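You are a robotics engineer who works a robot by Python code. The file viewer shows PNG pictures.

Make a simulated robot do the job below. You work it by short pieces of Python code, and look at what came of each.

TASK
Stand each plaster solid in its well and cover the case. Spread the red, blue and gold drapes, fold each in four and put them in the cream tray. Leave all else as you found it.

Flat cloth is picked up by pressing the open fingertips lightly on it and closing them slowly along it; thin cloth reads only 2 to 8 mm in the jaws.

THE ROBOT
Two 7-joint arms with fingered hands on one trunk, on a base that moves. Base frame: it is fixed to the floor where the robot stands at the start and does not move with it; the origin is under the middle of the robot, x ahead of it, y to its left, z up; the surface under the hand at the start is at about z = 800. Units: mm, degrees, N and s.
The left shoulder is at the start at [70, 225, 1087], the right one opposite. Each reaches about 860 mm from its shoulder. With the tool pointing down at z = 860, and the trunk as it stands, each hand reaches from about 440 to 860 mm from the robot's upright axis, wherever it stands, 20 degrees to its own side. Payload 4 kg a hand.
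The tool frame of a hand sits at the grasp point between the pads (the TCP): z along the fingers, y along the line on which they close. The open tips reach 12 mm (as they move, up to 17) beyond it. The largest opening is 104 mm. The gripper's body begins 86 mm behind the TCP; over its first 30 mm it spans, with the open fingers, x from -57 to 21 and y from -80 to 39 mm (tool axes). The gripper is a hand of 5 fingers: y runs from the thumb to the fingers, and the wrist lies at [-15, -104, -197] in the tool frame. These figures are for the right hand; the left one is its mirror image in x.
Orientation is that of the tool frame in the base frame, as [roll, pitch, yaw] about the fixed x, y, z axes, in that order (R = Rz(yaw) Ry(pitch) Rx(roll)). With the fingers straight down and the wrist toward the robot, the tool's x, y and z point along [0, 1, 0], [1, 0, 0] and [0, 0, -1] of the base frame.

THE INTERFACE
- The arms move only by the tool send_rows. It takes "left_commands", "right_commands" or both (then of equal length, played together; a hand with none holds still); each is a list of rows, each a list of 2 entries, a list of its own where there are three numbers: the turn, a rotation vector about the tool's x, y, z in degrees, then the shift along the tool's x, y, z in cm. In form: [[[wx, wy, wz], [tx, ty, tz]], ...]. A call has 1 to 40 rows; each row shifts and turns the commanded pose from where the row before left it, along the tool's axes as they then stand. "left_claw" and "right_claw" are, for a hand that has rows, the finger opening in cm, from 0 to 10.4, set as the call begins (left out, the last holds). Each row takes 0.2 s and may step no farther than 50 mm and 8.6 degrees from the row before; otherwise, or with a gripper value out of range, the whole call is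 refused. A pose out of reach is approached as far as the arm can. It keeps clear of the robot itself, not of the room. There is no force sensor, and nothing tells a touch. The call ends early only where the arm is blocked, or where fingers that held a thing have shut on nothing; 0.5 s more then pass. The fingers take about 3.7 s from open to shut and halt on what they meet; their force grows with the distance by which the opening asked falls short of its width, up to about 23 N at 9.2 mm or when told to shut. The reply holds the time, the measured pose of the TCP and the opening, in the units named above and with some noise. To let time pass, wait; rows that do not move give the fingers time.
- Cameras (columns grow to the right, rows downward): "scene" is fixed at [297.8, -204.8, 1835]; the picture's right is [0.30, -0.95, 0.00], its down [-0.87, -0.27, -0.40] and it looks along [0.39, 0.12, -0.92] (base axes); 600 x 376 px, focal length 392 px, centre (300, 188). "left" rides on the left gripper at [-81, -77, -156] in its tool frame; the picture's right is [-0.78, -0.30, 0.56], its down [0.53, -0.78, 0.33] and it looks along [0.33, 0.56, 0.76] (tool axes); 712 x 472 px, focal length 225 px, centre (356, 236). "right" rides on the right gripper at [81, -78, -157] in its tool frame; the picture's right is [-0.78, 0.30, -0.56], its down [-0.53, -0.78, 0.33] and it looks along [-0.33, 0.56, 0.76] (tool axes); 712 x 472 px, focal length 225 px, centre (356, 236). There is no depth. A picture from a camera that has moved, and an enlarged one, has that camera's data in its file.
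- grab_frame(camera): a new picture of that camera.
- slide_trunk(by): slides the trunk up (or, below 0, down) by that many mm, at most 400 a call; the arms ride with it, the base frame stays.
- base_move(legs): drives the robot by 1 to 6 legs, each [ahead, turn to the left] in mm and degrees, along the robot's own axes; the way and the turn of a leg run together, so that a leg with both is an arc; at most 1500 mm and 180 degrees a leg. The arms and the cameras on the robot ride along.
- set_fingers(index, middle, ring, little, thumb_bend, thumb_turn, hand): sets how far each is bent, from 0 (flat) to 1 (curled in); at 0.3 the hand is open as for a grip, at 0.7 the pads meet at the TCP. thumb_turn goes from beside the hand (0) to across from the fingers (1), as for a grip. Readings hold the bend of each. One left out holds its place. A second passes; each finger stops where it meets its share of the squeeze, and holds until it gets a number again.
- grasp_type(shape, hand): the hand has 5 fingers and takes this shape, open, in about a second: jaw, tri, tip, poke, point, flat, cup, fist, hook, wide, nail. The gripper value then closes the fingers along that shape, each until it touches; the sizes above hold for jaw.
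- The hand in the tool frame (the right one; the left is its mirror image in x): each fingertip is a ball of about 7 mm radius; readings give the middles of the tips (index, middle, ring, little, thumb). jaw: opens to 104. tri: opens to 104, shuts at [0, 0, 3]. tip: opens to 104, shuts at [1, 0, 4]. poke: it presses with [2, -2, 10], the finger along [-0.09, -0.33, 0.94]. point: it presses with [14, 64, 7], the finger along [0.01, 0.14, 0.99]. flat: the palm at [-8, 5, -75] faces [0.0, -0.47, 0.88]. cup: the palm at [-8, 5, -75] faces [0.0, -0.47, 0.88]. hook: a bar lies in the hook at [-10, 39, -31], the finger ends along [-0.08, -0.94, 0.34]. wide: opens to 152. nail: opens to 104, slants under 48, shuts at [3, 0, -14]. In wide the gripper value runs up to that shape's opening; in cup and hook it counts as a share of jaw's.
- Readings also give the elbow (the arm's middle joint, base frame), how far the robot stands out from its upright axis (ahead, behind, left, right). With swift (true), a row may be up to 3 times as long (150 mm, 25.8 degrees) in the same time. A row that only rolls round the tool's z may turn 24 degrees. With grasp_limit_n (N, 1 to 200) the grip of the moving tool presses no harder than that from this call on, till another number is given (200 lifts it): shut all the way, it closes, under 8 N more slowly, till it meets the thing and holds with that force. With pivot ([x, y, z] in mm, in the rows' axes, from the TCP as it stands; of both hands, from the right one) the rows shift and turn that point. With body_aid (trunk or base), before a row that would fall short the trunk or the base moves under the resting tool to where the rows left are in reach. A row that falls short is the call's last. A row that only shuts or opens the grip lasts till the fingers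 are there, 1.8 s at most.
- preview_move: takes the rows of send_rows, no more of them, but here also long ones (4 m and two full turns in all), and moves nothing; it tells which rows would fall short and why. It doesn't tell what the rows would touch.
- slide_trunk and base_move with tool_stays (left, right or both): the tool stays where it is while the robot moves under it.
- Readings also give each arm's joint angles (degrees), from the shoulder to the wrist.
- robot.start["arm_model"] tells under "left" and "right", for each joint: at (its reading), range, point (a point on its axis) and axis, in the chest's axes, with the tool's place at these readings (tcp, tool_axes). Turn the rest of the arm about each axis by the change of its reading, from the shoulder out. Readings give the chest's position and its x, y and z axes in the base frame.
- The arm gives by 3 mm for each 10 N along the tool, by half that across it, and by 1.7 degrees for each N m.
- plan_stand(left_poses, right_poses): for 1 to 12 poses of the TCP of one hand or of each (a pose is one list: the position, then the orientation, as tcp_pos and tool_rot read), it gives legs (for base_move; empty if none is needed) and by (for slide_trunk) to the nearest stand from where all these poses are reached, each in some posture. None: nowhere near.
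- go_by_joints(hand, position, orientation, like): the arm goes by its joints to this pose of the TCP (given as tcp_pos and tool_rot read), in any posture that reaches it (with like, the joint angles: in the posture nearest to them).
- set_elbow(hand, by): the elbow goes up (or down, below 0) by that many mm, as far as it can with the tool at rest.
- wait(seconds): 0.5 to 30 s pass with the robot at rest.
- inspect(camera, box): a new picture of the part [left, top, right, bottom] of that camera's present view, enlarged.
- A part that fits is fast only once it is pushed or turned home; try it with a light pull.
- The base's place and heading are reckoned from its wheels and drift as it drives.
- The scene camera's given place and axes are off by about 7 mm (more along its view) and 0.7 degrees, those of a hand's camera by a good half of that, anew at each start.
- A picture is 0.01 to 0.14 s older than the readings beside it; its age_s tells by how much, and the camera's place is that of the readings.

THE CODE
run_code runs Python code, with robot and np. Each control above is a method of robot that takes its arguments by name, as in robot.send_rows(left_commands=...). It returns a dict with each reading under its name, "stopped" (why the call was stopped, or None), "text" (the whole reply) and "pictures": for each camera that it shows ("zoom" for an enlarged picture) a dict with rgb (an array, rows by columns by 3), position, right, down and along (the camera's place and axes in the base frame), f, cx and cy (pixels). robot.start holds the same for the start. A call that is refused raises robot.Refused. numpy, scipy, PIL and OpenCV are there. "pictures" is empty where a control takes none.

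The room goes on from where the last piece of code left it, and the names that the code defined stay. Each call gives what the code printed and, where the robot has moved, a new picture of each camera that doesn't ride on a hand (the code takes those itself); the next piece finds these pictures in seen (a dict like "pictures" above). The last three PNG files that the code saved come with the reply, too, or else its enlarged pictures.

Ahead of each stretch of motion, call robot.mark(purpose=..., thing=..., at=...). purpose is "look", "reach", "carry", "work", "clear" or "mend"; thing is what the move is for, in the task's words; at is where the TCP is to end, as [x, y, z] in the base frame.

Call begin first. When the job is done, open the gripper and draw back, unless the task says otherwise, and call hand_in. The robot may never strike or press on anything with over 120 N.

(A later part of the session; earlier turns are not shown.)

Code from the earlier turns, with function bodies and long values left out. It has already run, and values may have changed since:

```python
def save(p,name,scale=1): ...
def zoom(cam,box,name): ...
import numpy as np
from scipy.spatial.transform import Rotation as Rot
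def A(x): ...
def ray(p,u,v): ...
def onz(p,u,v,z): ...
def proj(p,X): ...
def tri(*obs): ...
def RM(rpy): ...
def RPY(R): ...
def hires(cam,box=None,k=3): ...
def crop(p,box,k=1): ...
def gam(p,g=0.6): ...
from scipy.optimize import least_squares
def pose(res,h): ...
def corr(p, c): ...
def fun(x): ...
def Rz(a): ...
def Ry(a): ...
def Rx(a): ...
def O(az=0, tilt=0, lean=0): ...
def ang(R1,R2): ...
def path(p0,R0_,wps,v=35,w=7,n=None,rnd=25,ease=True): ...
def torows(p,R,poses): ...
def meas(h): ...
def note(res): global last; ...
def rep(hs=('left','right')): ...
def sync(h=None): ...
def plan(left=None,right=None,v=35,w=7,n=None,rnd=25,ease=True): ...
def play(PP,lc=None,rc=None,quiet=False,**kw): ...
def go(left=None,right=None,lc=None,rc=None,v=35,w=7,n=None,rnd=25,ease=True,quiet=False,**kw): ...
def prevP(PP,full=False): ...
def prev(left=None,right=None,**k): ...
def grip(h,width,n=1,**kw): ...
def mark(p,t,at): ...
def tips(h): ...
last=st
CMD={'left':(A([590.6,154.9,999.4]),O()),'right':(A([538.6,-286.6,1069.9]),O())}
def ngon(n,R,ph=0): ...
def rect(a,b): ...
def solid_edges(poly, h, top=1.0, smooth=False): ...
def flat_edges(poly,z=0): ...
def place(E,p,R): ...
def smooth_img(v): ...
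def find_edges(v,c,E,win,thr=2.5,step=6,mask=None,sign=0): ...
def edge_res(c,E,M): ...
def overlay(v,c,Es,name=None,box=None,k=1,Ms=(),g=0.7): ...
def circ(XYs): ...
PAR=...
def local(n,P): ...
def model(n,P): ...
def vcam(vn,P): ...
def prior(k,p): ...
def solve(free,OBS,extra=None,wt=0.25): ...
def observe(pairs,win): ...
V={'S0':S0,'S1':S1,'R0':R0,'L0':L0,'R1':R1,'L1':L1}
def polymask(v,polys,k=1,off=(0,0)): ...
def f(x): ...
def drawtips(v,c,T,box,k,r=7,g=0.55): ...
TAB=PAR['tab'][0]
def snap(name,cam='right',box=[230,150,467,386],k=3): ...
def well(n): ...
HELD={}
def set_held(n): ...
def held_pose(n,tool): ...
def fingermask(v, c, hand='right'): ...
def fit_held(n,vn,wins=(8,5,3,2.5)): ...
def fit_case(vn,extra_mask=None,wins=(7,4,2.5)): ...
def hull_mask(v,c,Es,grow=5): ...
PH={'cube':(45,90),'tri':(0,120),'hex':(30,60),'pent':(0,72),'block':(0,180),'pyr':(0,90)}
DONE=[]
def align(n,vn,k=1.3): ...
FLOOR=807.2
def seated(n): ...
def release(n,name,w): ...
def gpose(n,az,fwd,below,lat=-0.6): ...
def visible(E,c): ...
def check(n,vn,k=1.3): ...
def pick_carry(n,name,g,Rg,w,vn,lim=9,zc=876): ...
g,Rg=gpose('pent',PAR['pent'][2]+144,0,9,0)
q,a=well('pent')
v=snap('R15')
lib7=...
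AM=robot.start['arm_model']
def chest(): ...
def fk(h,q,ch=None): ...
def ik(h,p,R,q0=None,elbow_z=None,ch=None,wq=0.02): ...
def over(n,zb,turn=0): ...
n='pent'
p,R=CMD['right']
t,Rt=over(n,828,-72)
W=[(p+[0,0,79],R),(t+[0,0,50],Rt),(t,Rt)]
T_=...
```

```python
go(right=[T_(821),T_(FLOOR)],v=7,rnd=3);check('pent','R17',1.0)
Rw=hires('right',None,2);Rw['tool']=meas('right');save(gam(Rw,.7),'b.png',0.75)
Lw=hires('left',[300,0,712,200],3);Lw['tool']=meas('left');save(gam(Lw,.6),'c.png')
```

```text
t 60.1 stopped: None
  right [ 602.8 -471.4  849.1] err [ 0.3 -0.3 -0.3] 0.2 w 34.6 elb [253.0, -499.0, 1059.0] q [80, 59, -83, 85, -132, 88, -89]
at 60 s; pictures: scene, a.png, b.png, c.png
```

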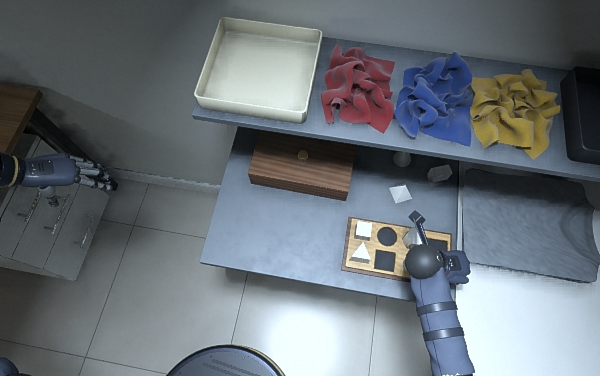

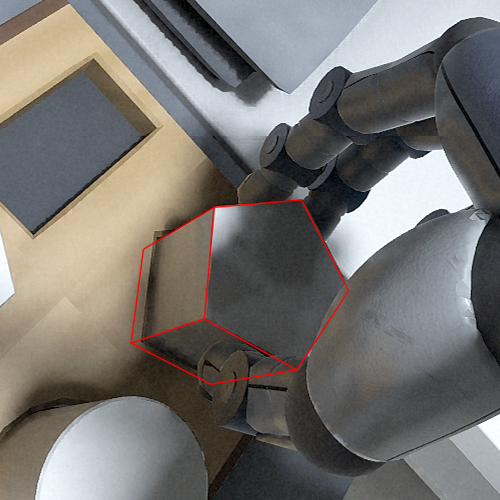

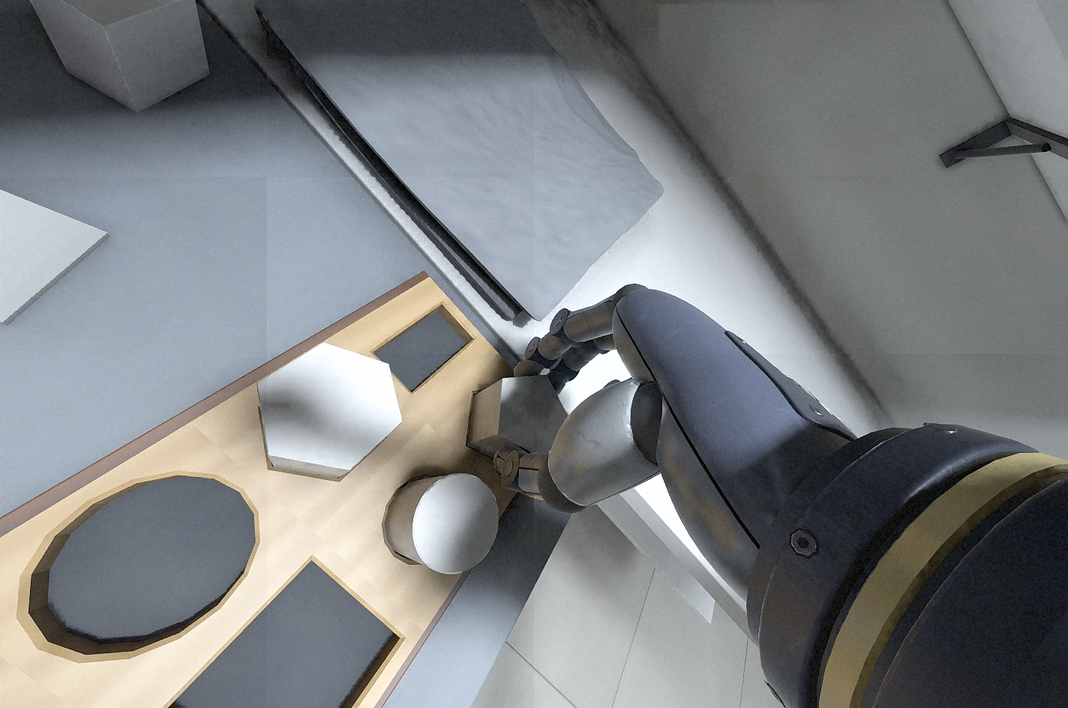

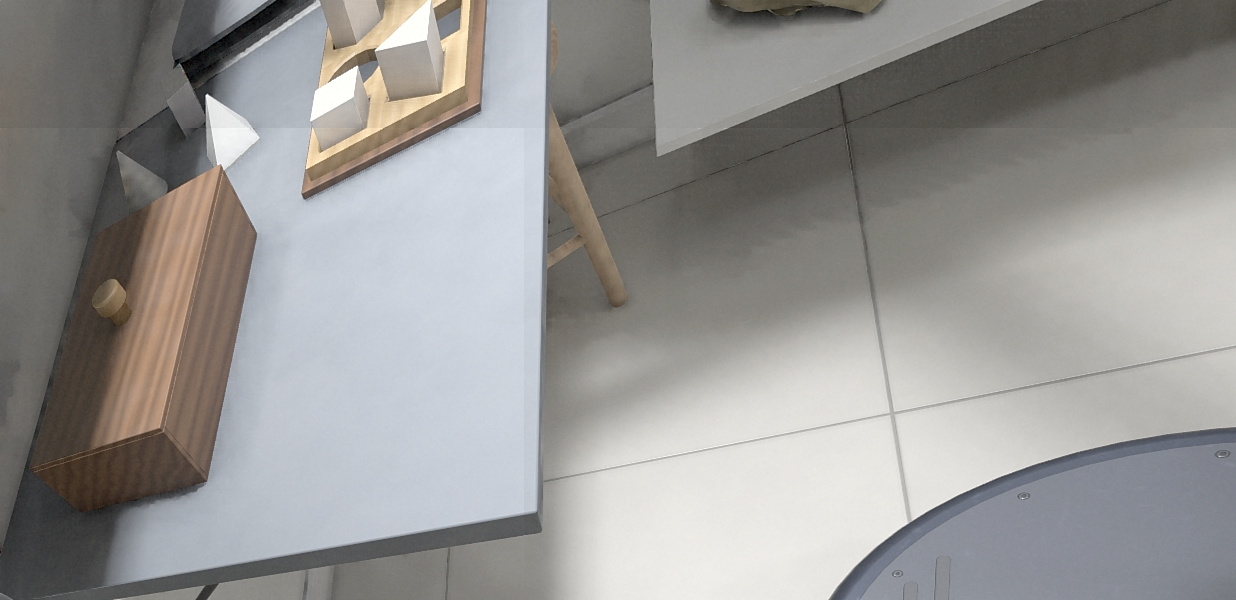

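```python
def onplane(c,u,v,p0,nrm):
    o,d=ray(c,u,v);return o+d*((A(p0)-o)@A(nrm))/(d@A(nrm))
RA=7.35
def room(X): return A(X)@Rz(RA)
def unroom(X): return Rz(RA)@A(X)
c=corr(Rw,PAR['right'])
for u in [(590,0),(760,225),(885,418),(662,190),(537,320),(640,490),(745,600)]: print(u,room(onz(c,u[0]/.75,u[1]/.75,TAB)))
cS=vcam('S0',PAR);cR=vcam('R0',PAR);cL=vcam('L0',PAR)
print('red corner',tri((cS,815,533),(cR,1243,181)))
print('shelf corner top',tri((cS,49,461),(cL,292*2,174*2)),'bottom',tri((cS,54,477),(cL,333*2,200*2)))
print('cone tip',tri((cR,1087,514),(vcam('L1',PAR),172/1.5,226/1.5),(vcam('R3',PAR),842/1.3,51/1.3),(vcam('R4',PAR),878/1.3,29/1.3)))
print('knob',tri((cS,491,617),(cR,689,307),(cL,900+534,301),(vcam('L1',PAR),157/1.5,437/1.5)))
c=crop(vcam('Lz',PAR),[0,0,600,480],2);t=V['Lz'];tp,tR=V['R1']['tool']
for nm,u,xx in [('ring PIP',(345,330),-34+15),('ring DIP',(512,180),-17),('idx PIP',(301,552),19),('idx DIP',(376,686),17),('thumb IP',(922,185),9)]:
    print(nm,tR.T@(onplane(c,*u,tp+tR@A([xx,0,0]),tR[:,0])-tp))
```

```text
(590, 0) [  927.7 -1289.8   799.2]
(760, 225) [  366.8 -1354.4   799.2]
(885, 418) [ -164.2 -1281.    799.2]
(662, 190) [  574.4 -1023.8   799.2]
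(537, 320) [ 567.5 -644.1  799.2]
(640, 490) [ 405.8 -606.5  799.2]
(745, 600) [ 252.8 -612.9  799.2]
red corner (array([ 750.9, -237. , 1140.7]), [0.0, 0.0])
shelf corner top (array([ 674.5,  155.1, 1138.9]), [0.1, 0.1]) bottom (array([ 675.2,  155.9, 1122.5]), [0.9, 0.9])
cone tip (array([ 901.8, -323.1,  859.4]), [0.1, 0.1, 0.2, 0.2])
knob (array([778. , -54.9, 897.7]), [1.5, 1.5, 1.2, 1.3])
ring PIP [-19.   25.9 -36.5]
ring DIP [-17.   -0.6 -39.5]
idx PIP [ 19.   44.2 -36.2]
idx DIP [ 17.   42.3 -10.4]
thumb IP [  9.  -43.7 -17.4]
at 60 s; pictures: none, as the robot has not moved
```

```python
PAR['cone']=A([901.8,-323.1,25.8,61.])
def sil(n,campos,p,R):
    # silhouette lines of a round solid in its local frame
    o=PAR[n];r,h=o[2],o[3];top=1 if n=='cyl' else 0.04;cl=R.T@(campos-p);k=r*(1-top)/h
    d=np.hypot(*cl[:2]);cs=np.clip((r-k*cl[2])/d,-1,1);a0=np.arctan2(cl[1],cl[0]);E=[]
    for sg in(1,-1):
        a=a0+sg*np.arccos(cs);e=A([np.cos(a),np.sin(a),0]);nn=(cl/np.linalg.norm(cl))
        E.append([e*r,e*r*top+[0,0,h],nn,nn])
    return A(E)
def fit_static(n,vns,idx,wins=(6,4,2.5),show=None):
    for w in wins:
        def Es(o,vn):
            old=PAR[n];PAR[n]=o;E=local(n,PAR);p=A([o[0],o[1],TAB]);R=Rz(0 if n in('cyl','cone') else o[2])
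            if n in('cyl','cone'): E=np.concatenate([E,sil(n,C[vn]['position'],p,R)])
            PAR[n]=old;return place(E,p,R)
        C={vn:vcam(vn,PAR) for vn in vns};MK={vn:(fingermask(V[vn],C[vn]) if 'tips' in V[vn] and V[vn]['cam']=='right' else V[vn].get('mask')) for vn in vns}
        M={vn:find_edges(V[vn],C[vn],Es(PAR[n],vn),w,mask=MK[vn],thr=1.5) for vn in vns}
        def f(x):
            o=PAR[n].copy();o[idx]=x;a=np.concatenate([edge_res(C[vn],Es(o,vn),M[vn]) for vn in vns]);return np.sign(a)*np.sqrt(np.log1p((a/(w*.3))**2))
        PAR[n][idx]=least_squares(f,PAR[n][idx]).x
    print(n,np.round(PAR[n],2).tolist(),{vn:len(M[vn]) for vn in vns})
    if show: overlay(V[show],C[show],[Es(PAR[n],show)],'a.png',k=2.5,Ms=[M[show]],g=.5)
fit_static('pyr',['S1','R0','R10','R13','R14'],[0,1,2,3,4])
fit_static('block',['S1','R10','R11'],[0,1,2,3,4,5])
fit_static('cone',['S1','R0','R3','R4','R7','L1'],[0,1,2,3],show='R4')
def chest_at(x,y,hd,z=1087.3): return A([x,y,z]),Rz(hd)
poses={'pyr':([793.9,-343,829],O(34.6)),'pyr-':([793.9,-343,829],O(-55.4)),'cone':([901.8,-323,830],O(0)),'block':([876,-433,836],O(30)),'block-':([876,-433,836],O(-60)),'wblock':([*well('block')[0],860],O(7.3)),'wpyr':([*well('pyr')[0],850],O(7.3)),'wcone':([*well('cone')[0],850],O(0)),'knob':([778,-55,895],O(6.2)),'lid on':([624,-369,960],O(7.3))}
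for b in [(170,0,0),(200,0,0),(200,-35,-20),(200,-60,-10),(220,-90,0),(200,0,10),(200,-60,7)]:
    print(b)
    s=''
    for k,(p,R) in poses.items():
        qq,e,pts=ik('right',A(p),R,[77,50,-70,85,-115,65,-140],1040,ch=chest_at(*b));s+=f' {k}: e{e:.1f} q4 {qq[3]:.0f} q7 {qq[6]:.0f};'
    print(s)
```

```text
pyr [793.88, -343.0, 34.47, 50.28, 54.12] {'S1': 85, 'R0': 50, 'R10': 34, 'R13': 67, 'R14': 62}
block [875.9, -432.61, 30.18, 27.42, 50.6, 42.03] {'S1': 90, 'R10': 64, 'R11': 51}
cone [903.79, -324.26, 26.67, 60.44] {'S1': 31, 'R0': 29, 'R3': 40, 'R4': 39, 'R7': 37, 'L1': 20}
(170, 0, 0)
 pyr: e21.2 q4 91 q7 -172; pyr-: e0.0 q4 88 q7 -84; cone: e0.0 q4 61 q7 -155; block: e40.8 q4 72 q7 -172; block-: e0.0 q4 55 q7 -101; wblock: e0.1 q4 105 q7 -171; wpyr: e0.4 q4 134 q7 -140; wcone: e0.0 q4 124 q7 -131; knob: e0.0 q4 96 q7 -119; lid on: e0.1 q4 124 q7 -153;
(200, 0, 0)
 pyr: e18.1 q4 97 q7 -172; pyr-: e0.0 q4 96 q7 -81; cone: e0.0 q4 71 q7 -149; block: e36.4 q4 78 q7 -172; block-: e0.0 q4 66 q7 -97; wblock: e0.1 q4 110 q7 -170; wpyr: e0.0 q4 139 q7 -142; wcone: e0.1 q4 130 q7 -130; knob: e0.0 q4 103 q7 -115; lid on: e0.2 q4 129 q7 -152;
(200, -35, -20)
 pyr: e20.9 q4 81 q7 -172; pyr-: e0.0 q4 73 q7 -86; cone: e0.0 q4 40 q7 -163; block: e43.1 q4 63 q7 -172; block-: e0.0 q4 29 q7 -109; wblock: e0.0 q4 101 q7 -163; wpyr: e0.0 q4 128 q7 -133; wcone: e0.0 q4 117 q7 -126; knob: e0.0 q4 78 q7 -125; lid on: e0.0 q4 118 q7 -147;
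(200, -60, -10)
 pyr: e11.6 q4 89 q7 -172; pyr-: e0.0 q4 86 q7 -78; cone: e0.0 q4 61 q7 -147; block: e31.5 q4 71 q7 -172; block-: e0.0 q4 55 q7 -96; wblock: e0.0 q4 112 q7 -156; wpyr: e0.0 q4 138 q7 -126; wcone: e0.0 q4 126 q7 -119; knob: e0.0 q4 86 q7 -118; lid on: e0.0 q4 128 q7 -140;
(220, -90, 0)
 pyr: e1.7 q4 101 q7 -172; pyr-: e0.0 q4 101 q7 -69; cone: e0.0 q4 81 q7 -133; block: e19.1 q4 84 q7 -172; block-: e0.0 q4 77 q7 -85; wblock: e0.7 q4 125 q7 -148; wpyr: e18.0 q4 144 q7 -124; wcone: e0.0 q4 139 q7 -111; knob: e0.0 q4 98 q7 -108; lid on: e0.0 q4 140 q7 -132;
(200, 0, 10)
 pyr: e17.9 q4 103 q7 -172; pyr-: e0.0 q4 105 q7 -79; cone: e0.0 q4 82 q7 -146; block: e34.5 q4 85 q7 -172; block-: e0.0 q4 77 q7 -94; wblock: e2.2 q4 114 q7 -172; wpyr: e0.0 q4 143 q7 -149; wcone: e0.0 q4 136 q7 -133; knob: e0.0 q4 112 q7 -111; lid on: e0.0 q4 133 q7 -156;
(200, -60, 7)
 pyr: e7.2 q4 102 q7 -172; pyr-: e0.0 q4 103 q7 -73; cone: e0.0 q4 82 q7 -138; block: e24.8 q4 85 q7 -172; block-: e0.0 q4 78 q7 -88; wblock: e0.0 q4 122 q7 -160; wpyr: e13.1 q4 144 q7 -134; wcone: e0.1 q4 138 q7 -118; knob: e0.0 q4 104 q7 -108; lid on: e0.1 q4 138 q7 -141;
at 60 s; pictures: a.png
```

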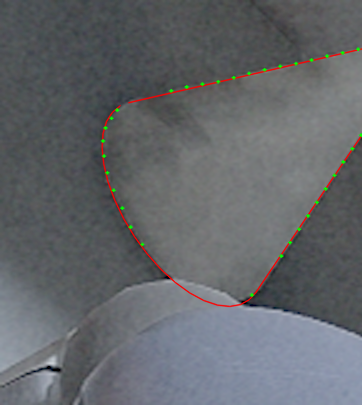

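```python
for b in [(170,0,0),(185,0,0),(170,-30,-20),(175,-50,0)]:
  for ln in (10,15,20,25):
    s=''
    for k,(p,R) in {'block':([876,-433,834],O(30.2,0,ln)),'wblock':([*well('block')[0],860],O(7.3,0,ln))}.items():
        qq,e,pts=ik('right',A(p),R,[77,50,-70,85,-115,65,-140],1040,ch=chest_at(*b));s+=f' {k}: e{e:.1f} q {qq.round()} el {pts[3].round()} wr {pts[5].round()};'
    print(b,ln,s)
```

```text
(170, 0, 0) 10  block: e53.2 q [  95.   55. -111.   71.  -91.   33. -172.] el [ 442. -486. 1097.] wr [ 739. -435. 1020.]; wblock: e6.1 q [   4.   84.   -4.  101.  -92.   53. -172.] el [ 262. -553. 1053.] wr [ 570. -513. 1053.];
(170, 0, 0) 15  block: e59.0 q [  89.   56. -101.   69.  -91.   38. -172.] el [ 439. -488. 1080.] wr [ 741. -441. 1023.]; wblock: e10.0 q [   2.   81.   -1.   99.  -90.   55. -172.] el [ 262. -551. 1039.] wr [ 571. -522. 1051.];
(170, 0, 0) 20  block: e64.6 q [  83.   56.  -91.   67.  -90.   42. -172.] el [ 438. -489. 1064.] wr [ 743. -449. 1025.]; wblock: e13.6 q [   2.   78.    2.   97.  -89.   59. -172.] el [ 262. -548. 1020.] wr [ 571. -532. 1048.];
(170, 0, 0) 25  block: e69.9 q [  77.   56.  -80.   65.  -90.   47. -172.] el [ 437. -487. 1047.] wr [ 745. -459. 1026.]; wblock: e16.8 q [   3.   74.    5.   95.  -88.   63. -172.] el [ 265. -542.  998.] wr [ 572. -544. 1043.];
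(185, 0, 0) 10  block: e50.8 q [  95.   58. -111.   73.  -91.   34. -172.] el [ 448. -493. 1098.] wr [ 743. -438. 1021.]; wblock: e5.8 q [ 144.   94. -147.  104.  -90.   50. -172.] el [ 262. -555. 1068.] wr [ 569. -513. 1053.];
(185, 0, 0) 15  block: e56.5 q [  89.   58. -101.   72.  -91.   38. -172.] el [ 445. -496. 1081.] wr [ 746. -444. 1024.]; wblock: e10.0 q [ 144.   94. -147.  102.  -86.   50. -172.] el [ 260. -555. 1066.] wr [ 569. -522. 1050.];
(185, 0, 0) 20  block: e62.0 q [  83.   58.  -90.   70.  -90.   43. -172.] el [ 443. -496. 1063.] wr [ 748. -452. 1026.]; wblock: e14.2 q [ 144.   95. -147.  101.  -82.   49. -172.] el [ 258. -555. 1063.] wr [ 567. -530. 1047.];
(185, 0, 0) 25  block: e67.3 q [  76.   58.  -78.   68.  -90.   48. -172.] el [ 442. -494. 1045.] wr [ 751. -462. 1027.]; wblock: e18.6 q [ 144.   96. -147.  100.  -79.   50. -172.] el [ 255. -554. 1059.] wr [ 565. -538. 1044.];
(170, -30, -20) 10  block: e63.6 q [  90.   22. -106.   55.  -91.   31. -172.] el [ 416. -472. 1082.] wr [ 716. -431. 1014.]; wblock: e0.7 q [  76.   54.  -76.   88.  -93.   55. -172.] el [ 266. -575. 1042.] wr [ 572. -523. 1052.];
(170, -30, -20) 15  block: e69.5 q [  88.   23. -101.   54.  -91.   35. -172.] el [ 413. -475. 1071.] wr [ 717. -438. 1016.]; wblock: e4.5 q [  75.   54.  -75.   87.  -90.   54. -172.] el [ 264. -575. 1038.] wr [ 571. -533. 1048.];
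(170, -30, -20) 20  block: e75.3 q [  85.   23.  -94.   53.  -90.   38. -172.] el [ 411. -477. 1059.] wr [ 717. -445. 1018.]; wblock: e8.1 q [  71.   53.  -69.   85.  -88.   56. -172.] el [ 262. -573. 1024.] wr [ 571. -543. 1044.];
(170, -30, -20) 25  block: e80.9 q [  83.   24.  -88.   51.  -90.   41. -172.] el [ 409. -477. 1048.] wr [ 718. -454. 1019.]; wblock: e11.4 q [  66.   52.  -61.   83.  -87.   59. -172.] el [ 262. -569. 1007.] wr [ 570. -553. 1039.];
(175, -50, 0) 10  block: e43.6 q [  91.   54. -104.   72.  -91.   37. -172.] el [ 456. -530. 1088.] wr [ 750. -454. 1023.]; wblock: e0.1 q [   8.   82.   -8.  107.  -96.   54. -167.] el [ 272. -601. 1041.] wr [ 572. -525. 1052.];
(175, -50, 0) 15  block: e49.0 q [  86.   54.  -95.   71.  -91.   41. -172.] el [ 453. -531. 1072.] wr [ 752. -462. 1025.]; wblock: e0.1 q [   6.   82.   -7.  104.  -89.   53. -170.] el [ 270. -601. 1041.] wr [ 574. -541. 1047.];
(175, -50, 0) 20  block: e54.1 q [  81.   54.  -86.   69.  -90.   45. -172.] el [ 451. -531. 1055.] wr [ 755. -470. 1026.]; wblock: e2.1 q [   4.   80.   -3.  102.  -85.   54. -172.] el [ 269. -600. 1030.] wr [ 576. -553. 1042.];
(175, -50, 0) 25  block: e59.1 q [  75.   54.  -76.   67.  -90.   50. -172.] el [ 451. -529. 1038.] wr [ 757. -480. 1026.]; wblock: e5.3 q [   3.   76.    1.  100.  -84.   58. -172.] el [ 269. -595. 1008.] wr [ 576. -563. 1036.];
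at 60 s; pictures: none, as the robot has not moved
```

```python
for b in [(170,0,0),(185,0,0)]:
  for ln,tl in ((-15,0),(-25,0),(-35,0),(0,15),(0,-15),(-20,10),(-20,-10)):
    s=''
    for k,(p,R) in {'block':([876,-433,834],O(30.2,tl,ln))}.items():
        qq,e,pts=ik('right',A(p),R,[77,50,-70,85,-115,65,-140],1040,ch=chest_at(*b));s+=f' {k}: e{e:.1f} q {qq.round()} el {pts[3].round()} wr {pts[5].round()};'
    print(b,ln,tl,s)
for k,(p,R) in poses.items():
    qq,e,pts=ik('right',A(p),R,[77,50,-70,85,65,-65,40],1040,ch=chest_at(170,0,0));print(f' {k}: e{e:.1f} q {qq.round()} el {pts[3].round()} wr {pts[5].round()};')
```

```text
(170, 0, 0) -15 0  block: e21.5 q [ 111.   47. -142.   73.  -95.   18. -172.] el [ 464. -459. 1154.] wr [ 736. -418. 1011.];
(170, 0, 0) -25 0  block: e8.6 q [ 110.   47. -142.   73. -101.   19. -172.] el [ 467. -456. 1154.] wr [ 738. -412. 1010.];
(170, 0, 0) -35 0  block: e1.9 q [  96.   53. -116.   76. -124.   32. -172.] el [ 451. -479. 1101.] wr [ 733. -396. 1002.];
(170, 0, 0) 0 15  block: e34.8 q [ 104.   57. -133.   76.  -92.    6. -172.] el [ 430. -493. 1121.] wr [ 706. -454.  984.];
(170, 0, 0) 0 -15  block: e49.8 q [ 102.   47. -123.   67.  -92.   42. -172.] el [ 476. -453. 1126.] wr [ 767. -397. 1034.];
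(170, 0, 0) -20 10  block: e8.6 q [ 108.   52. -139.   74. -100.   10. -172.] el [ 447. -477. 1139.] wr [ 720. -440.  995.];
(170, 0, 0) -20 -10  block: e22.7 q [ 112.   41. -146.   71.  -95.   25. -172.] el [ 484. -432. 1168.] wr [ 754. -389. 1019.];
(185, 0, 0) -15 0  block: e19.3 q [ 112.   49. -143.   76.  -95.   18. -172.] el [ 469. -467. 1158.] wr [ 740. -421. 1013.];
(185, 0, 0) -25 0  block: e7.0 q [ 110.   50. -139.   77. -104.   21. -172.] el [ 469. -469. 1151.] wr [ 741. -414. 1011.];
(185, 0, 0) -35 0  block: e1.6 q [  94.   57. -111.   80. -127.   34. -172.] el [ 452. -490. 1094.] wr [ 733. -396. 1002.];
(185, 0, 0) 0 15  block: e32.9 q [ 106.   59. -135.   79.  -93.    6. -172.] el [ 435. -499. 1126.] wr [ 709. -457.  985.];
(185, 0, 0) 0 -15  block: e46.9 q [ 103.   49. -123.   69.  -92.   42. -172.] el [ 482. -461. 1129.] wr [ 772. -400. 1036.];
(185, 0, 0) -20 10  block: e7.0 q [ 108.   55. -137.   78. -103.   11. -172.] el [ 449. -488. 1136.] wr [ 723. -443.  997.];
(185, 0, 0) -20 -10  block: e20.2 q [ 114.   43. -147.   74.  -95.   26. -172.] el [ 491. -441. 1172.] wr [ 758. -392. 1021.];
 pyr: e0.0 q [ 73.  59. -76.  80.  93. -53. -19.] el [ 418. -499. 1039.] wr [ 717. -415. 1026.];
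 pyr-: e0.0 q [ 78.  47. -83.  88.  45. -92.  96.] el [ 475. -453. 1040.] wr [ 722. -266. 1026.];
 cone: e0.0 q [ 79.  40. -80.  61.  67. -54.  25.] el [ 499. -424. 1040.] wr [ 797. -338. 1027.];
 block: e0.0 q [ 77.  43. -69.  37. 100. -62. -44.] el [ 489. -437. 1039.] wr [ 793. -498. 1033.];
 block-: e0.0 q [ 79.  38. -78.  55.  44. -81.  79.] el [ 507. -414. 1040.] wr [ 811. -350. 1033.];
 wblock: e0.1 q [  5.  82.  -3. 105.  77. -57.   9.] el [ 264. -551. 1041.] wr [ 568. -491. 1057.];
 wpyr: e0.4 q [ 141.   97. -147.  134.   59.  -59.   40.] el [ 236. -554. 1056.] wr [ 485. -369. 1047.];
 wcone: e0.0 q [ 48.  78. -52. 124.  55. -65.  49.] el [ 309. -545. 1041.] wr [ 548. -347. 1047.];
 knob: e0.0 q [ 80.  27. -76.  96.  50. -82.  61.] el [ 540. -355. 1040.] wr [ 676.  -81. 1092.];
 lid on: e0.1 q [ 20.  80.  -1. 124.  76. -79.  27.] el [ 279. -550. 1040.] wr [ 523. -397. 1157.];
at 60 s; pictures: none, as the robot has not moved
```

```python
KEY=A([[0,65,12],[0,-65,12],[81,-78,-157],[105,-90,-180],[-58,30,-60],[0,74,-40]])
def sweep(h,qa,qb,ch=None,n=25):
    out=[];tc=[]
    for s in np.linspace(0,1,n):
        P,Q,pts=fk(h,A(qa)+(A(qb)-A(qa))*s,ch);K=KEY*([1,1,1] if h=='right' else [-1,1,1]);out.append(P+K@Q.T);tc.append(P)
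    out=np.concatenate(out);print(' hand box',out.min(0).round(),out.max(0).round(),'tcp box',np.min(tc,0).round(),np.max(tc,0).round())
for pa,Ra,pb,Rb in [([480,-420,990],O(-30,20),[490,-380,990],O(20,20)),([520,-400,990],O(-10,35),[520,-380,990],O(15,35)),([480,-440,1000],O(-45,0),[480,-380,1000],O(20,0))]:
    qa,e,pts=ik('right',A(pa),Ra,None,1040);qb,e2,pts=ik('right',A(pb),Rb,qa+[0,0,0,0,180,-2*qa[5],180],1040)
    print(qa.round(),qb.round(),round(e,1),round(e2,1));sweep('right',qa,qb)
```

```text
[  24.   80.   -8.  133. -140.   89. -113.] [-24.  79.  41. 120.  85. -52.   5.] 0.1 0.1
 hand box [ 317. -474.  950.] [ 604. -175. 1270.] tcp box [ 449. -420.  971.] [ 564. -192. 1227.]
[ 152.   98. -147.  132. -153.   54. -115.] [ 138.  102. -131.  123.   68.  -29.   18.] 0.2 0.0
 hand box [ 321. -489.  937.] [ 590. -215. 1194.] tcp box [ 483. -404.  974.] [ 552. -244. 1143.]
[  58.   71.  -31.  116. -127.  111. -113.] [ 45.  76. -17. 112.  85. -84.   8.] 0.0 0.0
 hand box [ 360. -502.  980.] [ 658. -175. 1358.] tcp box [ 480. -443.  997.] [ 612. -197. 1325.]
at 60 s; pictures: none, as the robot has not moved
```

```python
release('pent','pentagonal plaster prism',49)
p,R=CMD['right']
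pa,Ra,pb,Rb=A([560,-420,990]),O(-12,32),A([560,-390,970]),O(15,25)
mark('reach','plaster block',pb)
W=[([p[0],p[1],900],R),(pa,Ra)]
if prev(right=W):
    go(right=W,v=38,rnd=25)
    qa=A(last['right_joint angles']);qb,e2,pts=ik('right',pb,Rb,qa+[0,0,0,0,180,-2*qa[5],180],1030);print(qb,e2);sweep('right',qa,qb)
    Rw2=hires('right',None,2);Rw2['tool']=meas('right');save(gam(Rw2,.7),'b.png',0.75)
```

```text
t 61.6 stopped: None
  right [ 602.7 -471.4  849.8] err [ 0.2 -0.3  0.4] 0.2 w 48.1 elb [253.0, -499.0, 1059.0] q [80, 59, -83, 85, -132, 88, -89]
  tips [[8.5, 32.0, 3.8], [-9.3, 30.6, 4.1], [-25.6, -6.1, -56.9], [-37.4, -8.7, -63.9], [-0.1, -33.0, 3.1]]
preview 13 rows: every row is in reach
t 64.6 stopped: None
  right [ 559.8 -419.9  990.4] err [-0.2  0.1  0.4] 0.5 w 48.1 elb [102.0, -554.0, 1088.0] q [83, 88, -80, 123, -150, 52, -111]
[ 15.8  78.9  -4.9 111.5  73.9 -42.8  11.1] 0.07170325867256525
 hand box [ 381. -491.  932.] [ 659. -216. 1223.] tcp box [ 541. -430.  970.] [ 618. -245. 1171.]
at 65 s; pictures: scene, b.png
```

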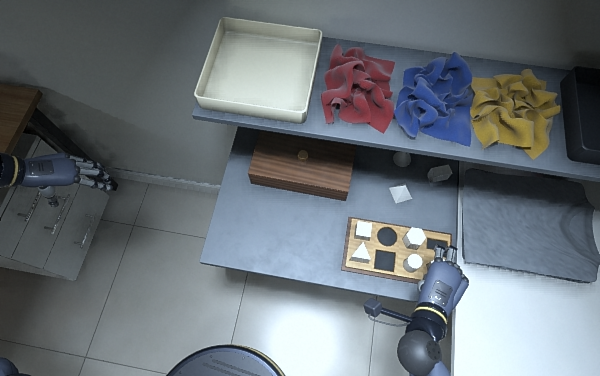

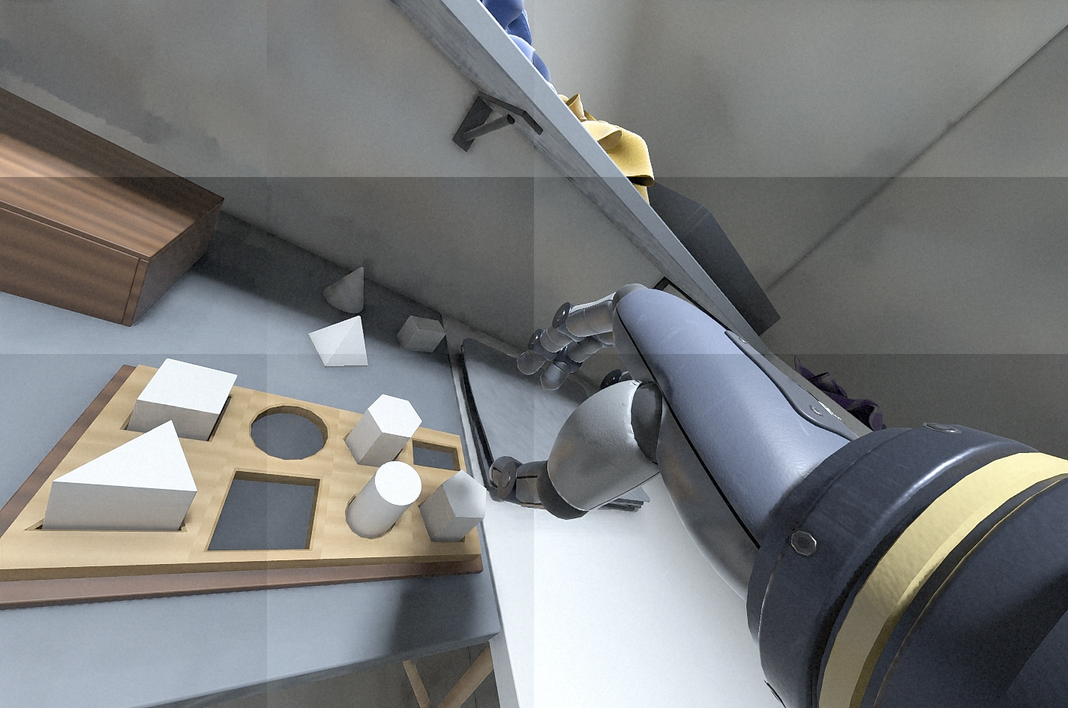

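```python
c=corr(Rw2,PAR['right']);nU=unroom([1,0,0])
print('wall U',room(onz(c,440/.75,316/.75,TAB)),room(onz(c,250/.75,222/.75,TAB)))
for u in [(460,146),(482,96)]: print(onplane(c,u[0]/.75,u[1]/.75,unroom([952,0,0]),nU))
print('tip',onz(c,540/.75,131/.75,1115))
note(robot.go_by_joints(hand='right',position=pb.tolist(),orientation=RPY(Rb).tolist(),like=[60,70,-55,111,74,-43,11]))
CMD['right']=(pb,Rb);rep(['right'])
```

```text
wall U [ 936.  -599.9  799.2] [ 954.2 -307.1  799.2]
[1005.9 -357.  1052.3]
[1004.8 -348.5 1119.1]
tip [ 762.5 -383.5 1115. ]
t 70.1 stopped: None
  right [ 560.6 -390.1  969.9] err [ 0.6 -0.1 -0.1] 0.2 w 48.1 elb [100.0, -554.0, 1081.0] q [64, 88, -60, 112, 77, -33, 16]
at 70 s; pictures: scene
```

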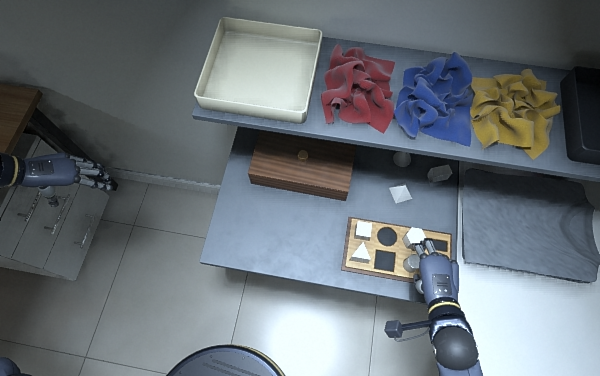

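```python
c=corr(Lw,PAR['left']);print('stool foot',onz(c,618,303,0))
mark('reach','plaster block',pb+[175,0,0])
note(robot.base_move(legs=[[175,0]]));print(last['robot x, y, heading'],last['chest position'],last['stopped']);sync();rep()
v=snap('R20',box=[0,0,474,472],k=3)
overlay(v,vcam('R20',PAR),[model(n,PAR) for n in('case','pyr','cone','block','cov')]+[seated(d) for d in DONE],'a.png',box=[0,300,1300,1416],k=0.9);
```

```text
stool foot [ 538.  -832.2    0. ]
[175.8, 0.4, -0.1] [177.1, -0.4, 1084.2] None
t 71.9 stopped: None
  left [ 646.9  369.4 1019.1] err [0. 0. 0.] 0.0 w 103.7 elb [332.0, 543.0, 1066.0] q [68, 77, -40, 101, 107, -86, -24]
  right [ 736.8 -390.7  969.1] err [0. 0. 0.] 0.0 w 48.1 elb [275.0, -555.0, 1081.0] q [64, 88, -60, 112, 77, -33, 16]
at 72 s; pictures: scene, a.png
```

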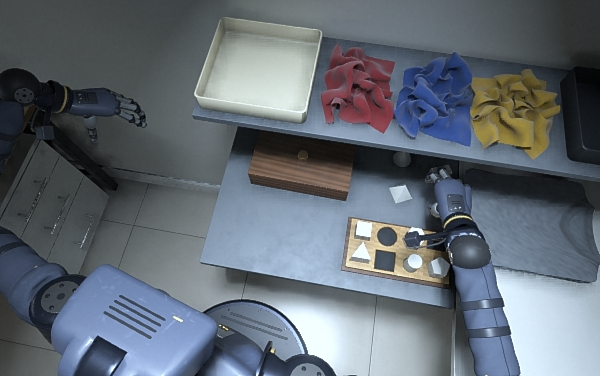

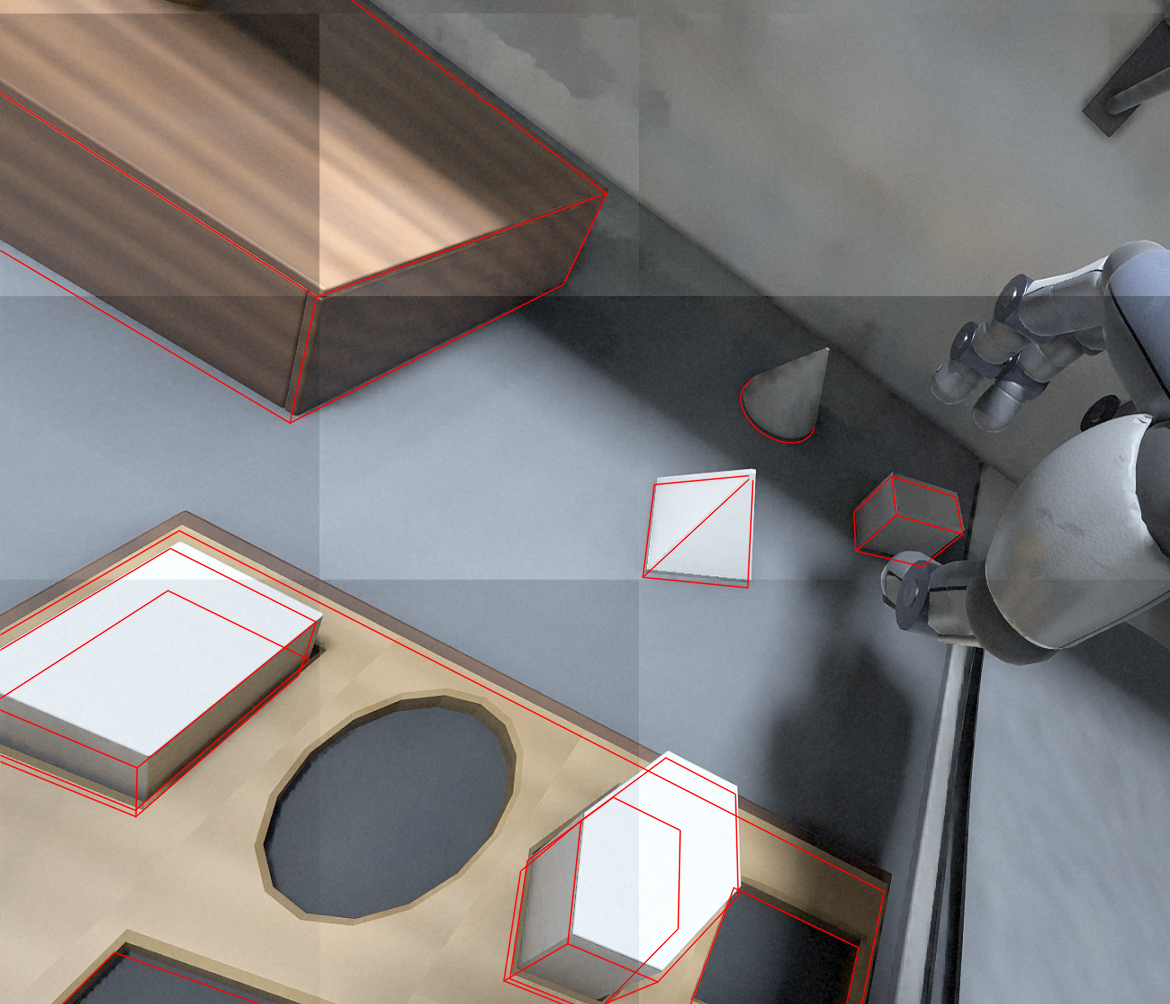

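```python
def fit_view(vn,Es,wins=(10,6,3),sig=(4,4,1.5,.15,.15,.6),mask=None):
    v=V[vn];c=corr(v,PAR[v['cam']]);x=np.zeros(6);ctr=A([700,-330,810.]);E0=np.concatenate(Es)
    mk=fingermask(v,c) if v['cam']=='right' and 'tips' in v else v.get('mask')
    if mask is not None: mk=mk|mask
    def E(x):
        Rr=Rot.from_rotvec(np.radians(x[3:])).as_matrix();return place(E0,ctr-Rr@ctr+x[:3],Rr)
    for w in wins:
        M=find_edges(v,c,E(x),w,mask=mk,thr=3)
        def f(x):
            a=edge_res(c,E(x),M);return np.r_[np.sign(a)*np.sqrt(np.log1p((a/(w*.3))**2)),x/A(sig)]
        x=least_squares(f,x+1e-3).x
    print(vn,np.round(x,2).tolist(),len(M),np.median(abs(edge_res(c,E(x),M))).round(2));return x
V['Rw2']=Rw2;Rw2['tips']=Rw2['tool'][0]+A(last['right_fingertips'])@Rw2['tool'][1].T
Es=[model(n,PAR) for n in('case','pyr','block','cov')]+[seated(d) for d in DONE]
xa=fit_view('Rw2',Es,(6,4,2.5));xb=fit_view('R20',Es)
def shift_world(d,yaw,ctr=(700,-330)):
    for n in('case','pyr','block','cov','cone'):
        PAR[n][:2]=A(ctr)+Rz(yaw)[:2,:2]@(PAR[n][:2]-ctr)+d
        if n!='cone': PAR[n][2]+=yaw
```

```text
Rw2 [0.36, -0.22, 0.74, 0.17, -0.17, 0.18] 616 0.46
R20 [2.01, 0.44, 0.74, -0.04, -0.36, 0.11] 539 0.62
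at 72 s; pictures: none, as the robot has not moved
```

```python
shift_world([1.7,0.6],0)
lib8=r'''
BOXES={'shelf':([689,-1300,1112],[955,70,1140])}
def boxd(X,b):
    X=room(np.atleast_2d(X));d=np.maximum(np.maximum(A(b[0])-X,X-A(b[1])),0);return np.linalg.norm(d,axis=1)
def body(h,p,R,el=None):
    m=A([1,1,1] if h=='right' else [-1,1,1]);wr=p+R@(A([-15,-104,-197])*m);S=[]
    for s in np.linspace(0,1,5): S.append((wr+(p+R@(A([-17,5,-90])*m)-wr)*s,43-6*s))
    S.append((p+R@(A([84,-83,-165])*m),30));S+=[(p+R@(A([x,50,-38])*m),14) for x in(10,-30)]
    if el is not None: S+=[(wr+(el-wr)*s,45) for s in np.linspace(.1,1,6)]
    return np.array([s[0] for s in S]),A([s[1] for s in S])
def clear(h,poses,boxes=None):
    q=A(last[h+'_joint angles']);ez=last[h+'_elbow'][2];out={}
    for i,(p,R) in enumerate(poses):
        q,e,pts=ik(h,p,R,q,ez);X,r=body(h,p,R,pts[3])
        for k,b in (boxes or BOXES).items():
            d=(boxd(X,b)-r).min()
            if k not in out or d<out[k][0]: out[k]=(round(float(d)),i)
    print('clearance',h,out);return min(v[0] for v in out.values())
'''
open('lib8.py','w').write(lib8);exec(lib8)
g,Rg=gpose('block',PAR['block'][2],0,10,0);mark('reach','plaster block',g)
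W=[([812,-420,895],O(24,18)),(g+[-6,-3,26],O(PAR['block'][2],2))]
PP=plan(right=W,v=30,rnd=25)
if prevP(PP) and clear('right',PP['right'])>8:
    play(PP,rc=44);snap('R21');fit_static('block',['R21'],[0,1,2],show='R21')
```

```text
preview 9 rows: every row is in reach
clearance right {'shelf': (10, 8)}
t 74.2 stopped: None
  right [ 870.8 -435.1  862.1] err [-0.8 -0.1  0.8] 0.1 w 43.7 elb [475.0, -458.0, 1034.0] q [75, 48, -62, 46, 95, -64, -40]
block [878.77, -432.3, 30.8, 27.42, 50.6, 42.03] {'R21': 100}
at 74 s; pictures: scene, a.png
```

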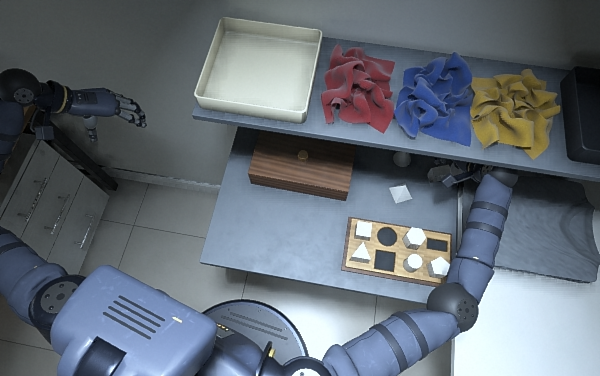

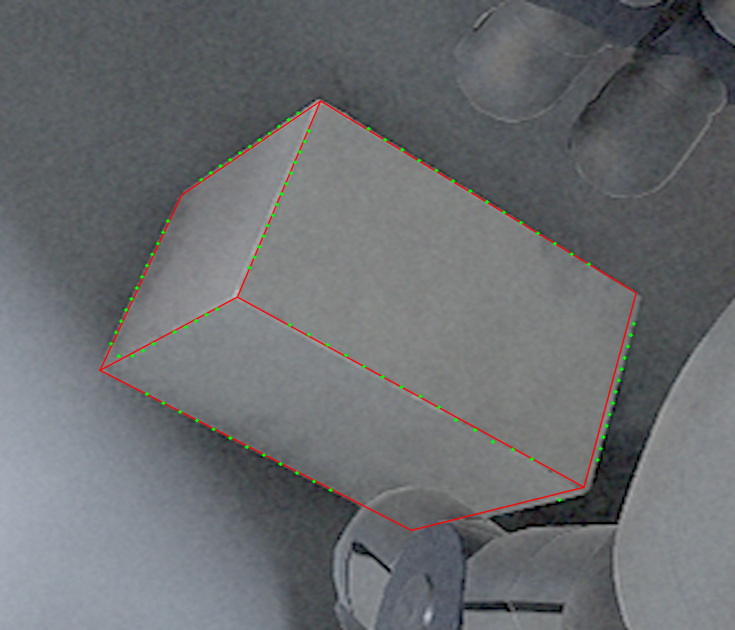

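```python
PAR['block'][3:6]=[27.9,51.8,41.8];fit_static('block',['R21'],[0,1,2])
n='block';g,Rg=gpose(n,PAR[n][2],0,9.5,0)
go(right=[(g+[0,0,16],Rg),(g,Rg)],v=10,rnd=5,quiet=True)
grip('right',17,grasp_limit_n=9)
set_held(n);snap('R22g');fit_held(n,'R22g')
p,R=CMD['right'];t,Rt=over(n,828);mark('carry','plaster block',over(n,FLOOR)[0])
W=[(p+[-2,0,16],R),((p+t)/2+[0,0,16],Rt),(t+unroom([30,0,5]),Rt),(t,Rt)]
PP=plan(right=W,v=30,rnd=20)
if last['right_width']>20 and prevP(PP) and clear('right',PP['right'])>5:
    play(PP);snap('R22');T_=align(n,'R22',1.0)
```

```text
block [879.08, -432.71, 30.88, 27.9, 51.8, 41.8] {'R21': 95}
t 76.7 stopped: None
  right [ 878.7 -433.3  836.4] err [-0.4 -0.6  0.9] 0.3 w 22.6 elb [491.0, -440.0, 1028.0] q [75, 44, -62, 39, 94, -64, -44]
  tips [[9.0, 18.2, 3.9], [-8.4, 17.8, 4.6], [-25.1, -6.5, -60.2], [-35.7, -7.9, -66.1], [-0.8, -19.1, 3.3]]
held shift [-0.6 -0.6  0.7  0.6 -0.1  0.6] n 76 res 0.12
preview 10 rows: every row is in reach
clearance right {'shelf': (16, 2)}
t 79.2 stopped: None
  right [ 670.1 -462.4  865.7] err [-1.3 -0.1  1.2] 0.3 w 23.6 elb [265.0, -555.0, 1083.0] q [64, 90, -68, 106, 81, -50, 13]
held shift [ 0.4  0.4 -0.3 -0.2  1.1 -1.7] n 76 res 0.23
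case shift [0.34, -0.55, 0.01, 0.08] n 25 res 0.1
bottom [ 669.7 -462.   828.9] well [ 671.7 -462.7] d [1.95, -0.67] dyaw 1.85 tilt [0.9 0.2]
at 79 s; pictures: scene, a.png
```

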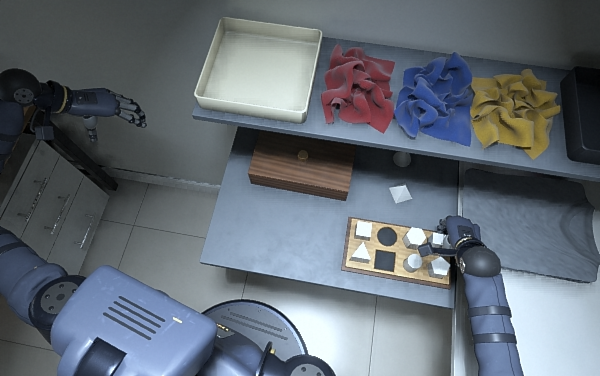

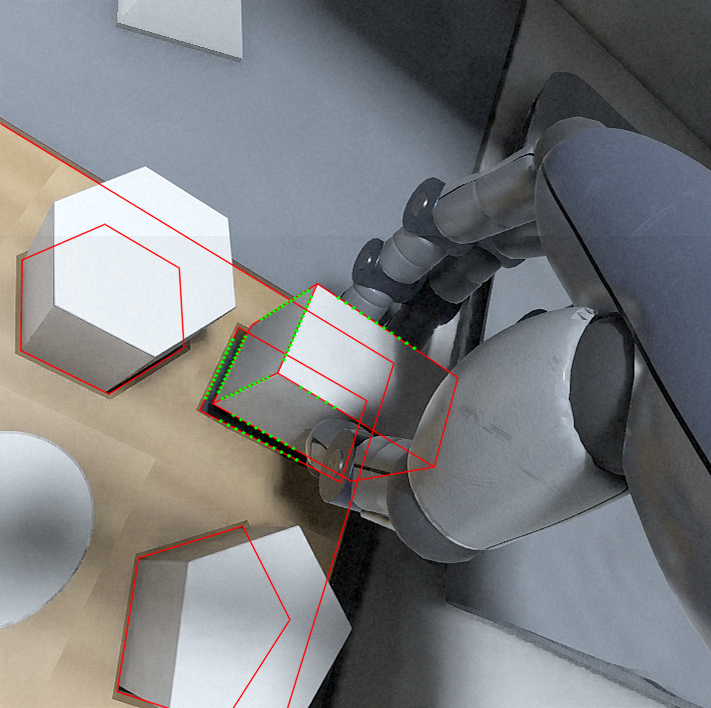

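```python
e=(CMD['right'][0]-meas('right')[0])*0.35
def T2(z): p,R=T_(z);return p+e,R
go(right=[T2(822),T2(FLOOR)],v=6,rnd=2);check('block','R23',1.2)
```

```text
t 80.5 stopped: None
  right [ 672.1 -463.7  844. ] err [-0.5 -0.5  1. ] 0.3 w 23.6 elb [267.0, -555.0, 1081.0] q [62, 90, -69, 105, 81, -45, 10]
at 81 s; pictures: scene, a.png
```

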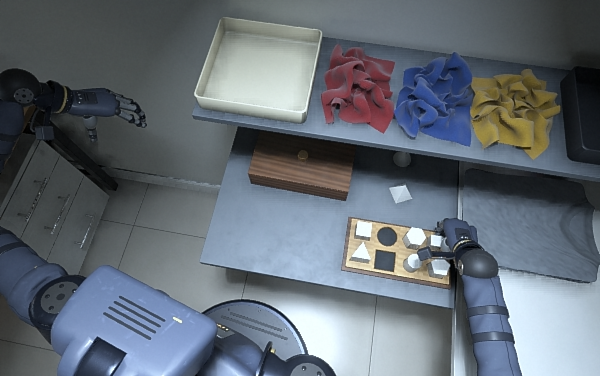

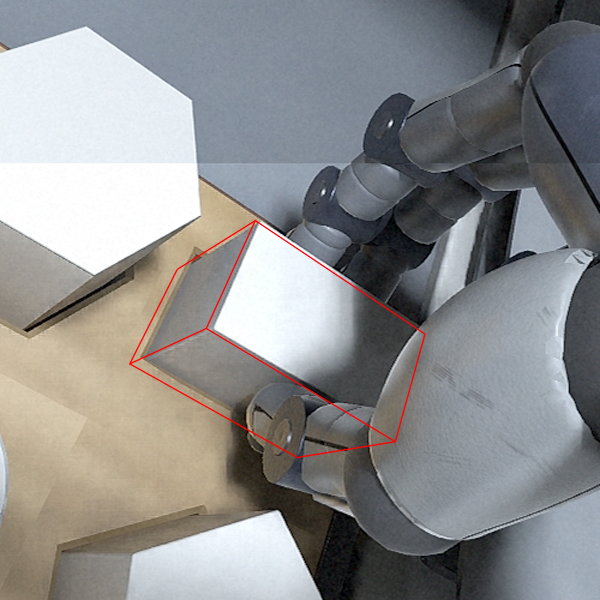

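```python
release('block','plaster block',36)
p,R=CMD['right'];az=PAR['pyr'][2]
g=A([*PAR['pyr'][:2],TAB+25+4]);Rg=O(az);mark('reach','plaster pyramid',g)
W=[([p[0]+2,p[1],884],R),([g[0]-45,g[1]-40,880],O(az-5,4)),([g[0],g[1],873],O(az,4)),(g+[0,0,20],Rg)]
PP=plan(right=W,v=32,rnd=15)
if prevP(PP) and clear('right',PP['right'])>5:
    play(PP,rc=46);snap('R24');fit_static('pyr',['R24'],[0,1,2],show='R24')
```

```text
t 82.0 stopped: None
  right [ 671.9 -462.7  843.8] err [-0.7  0.5  0.8] 0.3 w 34.6 elb [267.0, -555.0, 1081.0] q [62, 90, -69, 105, 81, -45, 10]
  tips [[9.5, 25.4, 3.6], [-7.9, 24.7, 3.9], [-25.5, -7.4, -58.0], [-36.7, -8.3, -62.5], [-0.7, -25.8, 3.0]]
preview 10 rows: every row is in reach
clearance right {'shelf': (26, 8)}
t 84.5 stopped: None
  right [ 795.1 -341.9  849.6] err [-0.5  0.5  1.4] 0.2 w 43.0 elb [420.0, -502.0, 1034.0] q [73, 60, -71, 82, 91, -57, -17]
pyr [796.1, -342.01, 34.65, 50.28, 54.12] {'R24': 61}
at 85 s; pictures: scene, a.png
```

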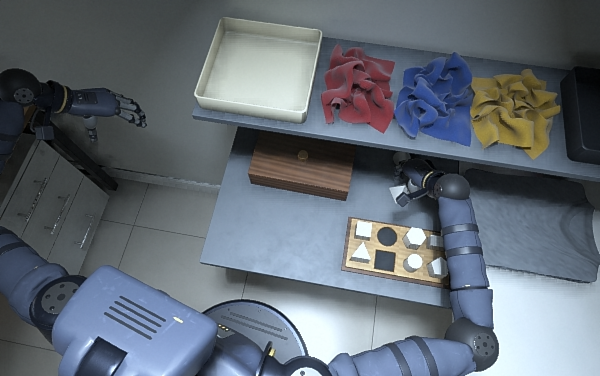

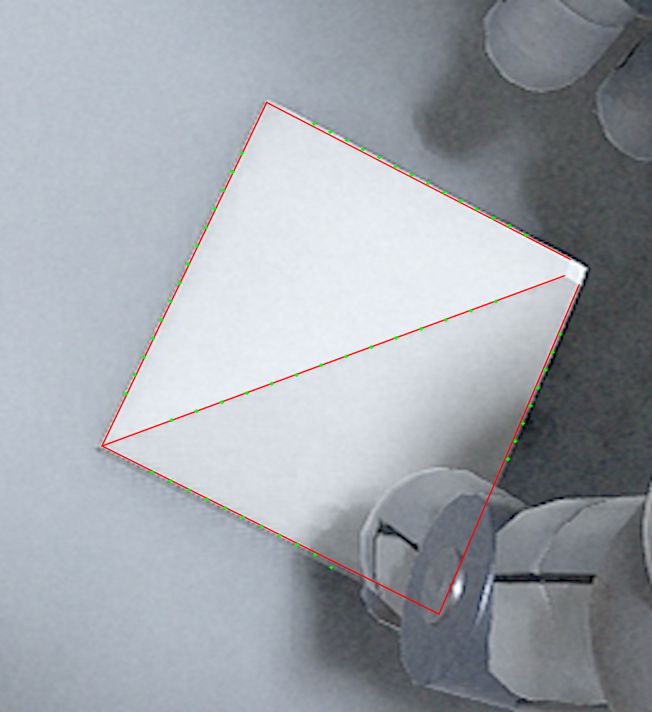

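```python
local0=local
def local(n,P):
    p=P[n]
    if n in('pyr','cone'):
        po=rect(p[3],p[3]) if n=='pyr' else ngon(36,p[2]);h=p[4] if n=='pyr' else p[3];sk=2.0
        E=solid_edges(po,h-sk,0.055,smooth=(n=='cone'));E[:,:2,2]+=sk
        B=solid_edges(po,sk,smooth=True)[len(po):]
        return np.concatenate([E,B])
    return local0(n,P)
keep=PAR['pyr'].copy();PAR['pyr'][:2]=[793.9,-343];fit_static('pyr',['S1','R0','R10','R13','R14'],[0,1,2,3,4],wins=(3,2))
PAR['pyr'][:2]=keep[:2];fit_static('pyr',['R24'],[0,1,2],wins=(3,2))
n='pyr';g=A([*PAR['pyr'][:2],TAB+25+4])+[.4,-.3,-1];Rg=O(PAR['pyr'][2])
go(right=[(g,Rg)],v=10,quiet=True)
grip('right',19,grasp_limit_n=6)
set_held(n);v=snap('R25g');p,R,M=fit_held(n,'R25g');overlay(v,vcam('R25g',PAR),[place(local(n,PAR),p,R)],'a.png',box=[100,100,600,600],k=1.3,Ms=[M]);
```

```text
pyr [793.0, -342.24, 34.42, 49.66, 56.0] {'S1': 112, 'R0': 67, 'R10': 55, 'R13': 98, 'R14': 96}
pyr [794.9, -341.84, 34.46, 49.66, 56.0] {'R24': 85}
t 86.9 stopped: None
  right [ 795.1 -341.5  828.5] err [-0.2  0.6  1.3] 0.1 w 27.1 elb [419.0, -501.0, 1027.0] q [70, 60, -71, 82, 91, -55, -18]
  tips [[8.0, 21.2, 4.9], [-8.6, 21.3, 4.7], [-25.2, -7.6, -59.9], [-36.1, -6.6, -65.5], [0.0, -21.7, 2.6]]
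held shift [ 0.4  0.5  1.2 -0.3 -2.1  0.5] n 76 res 0.42
at 87 s; pictures: scene, a.png
```

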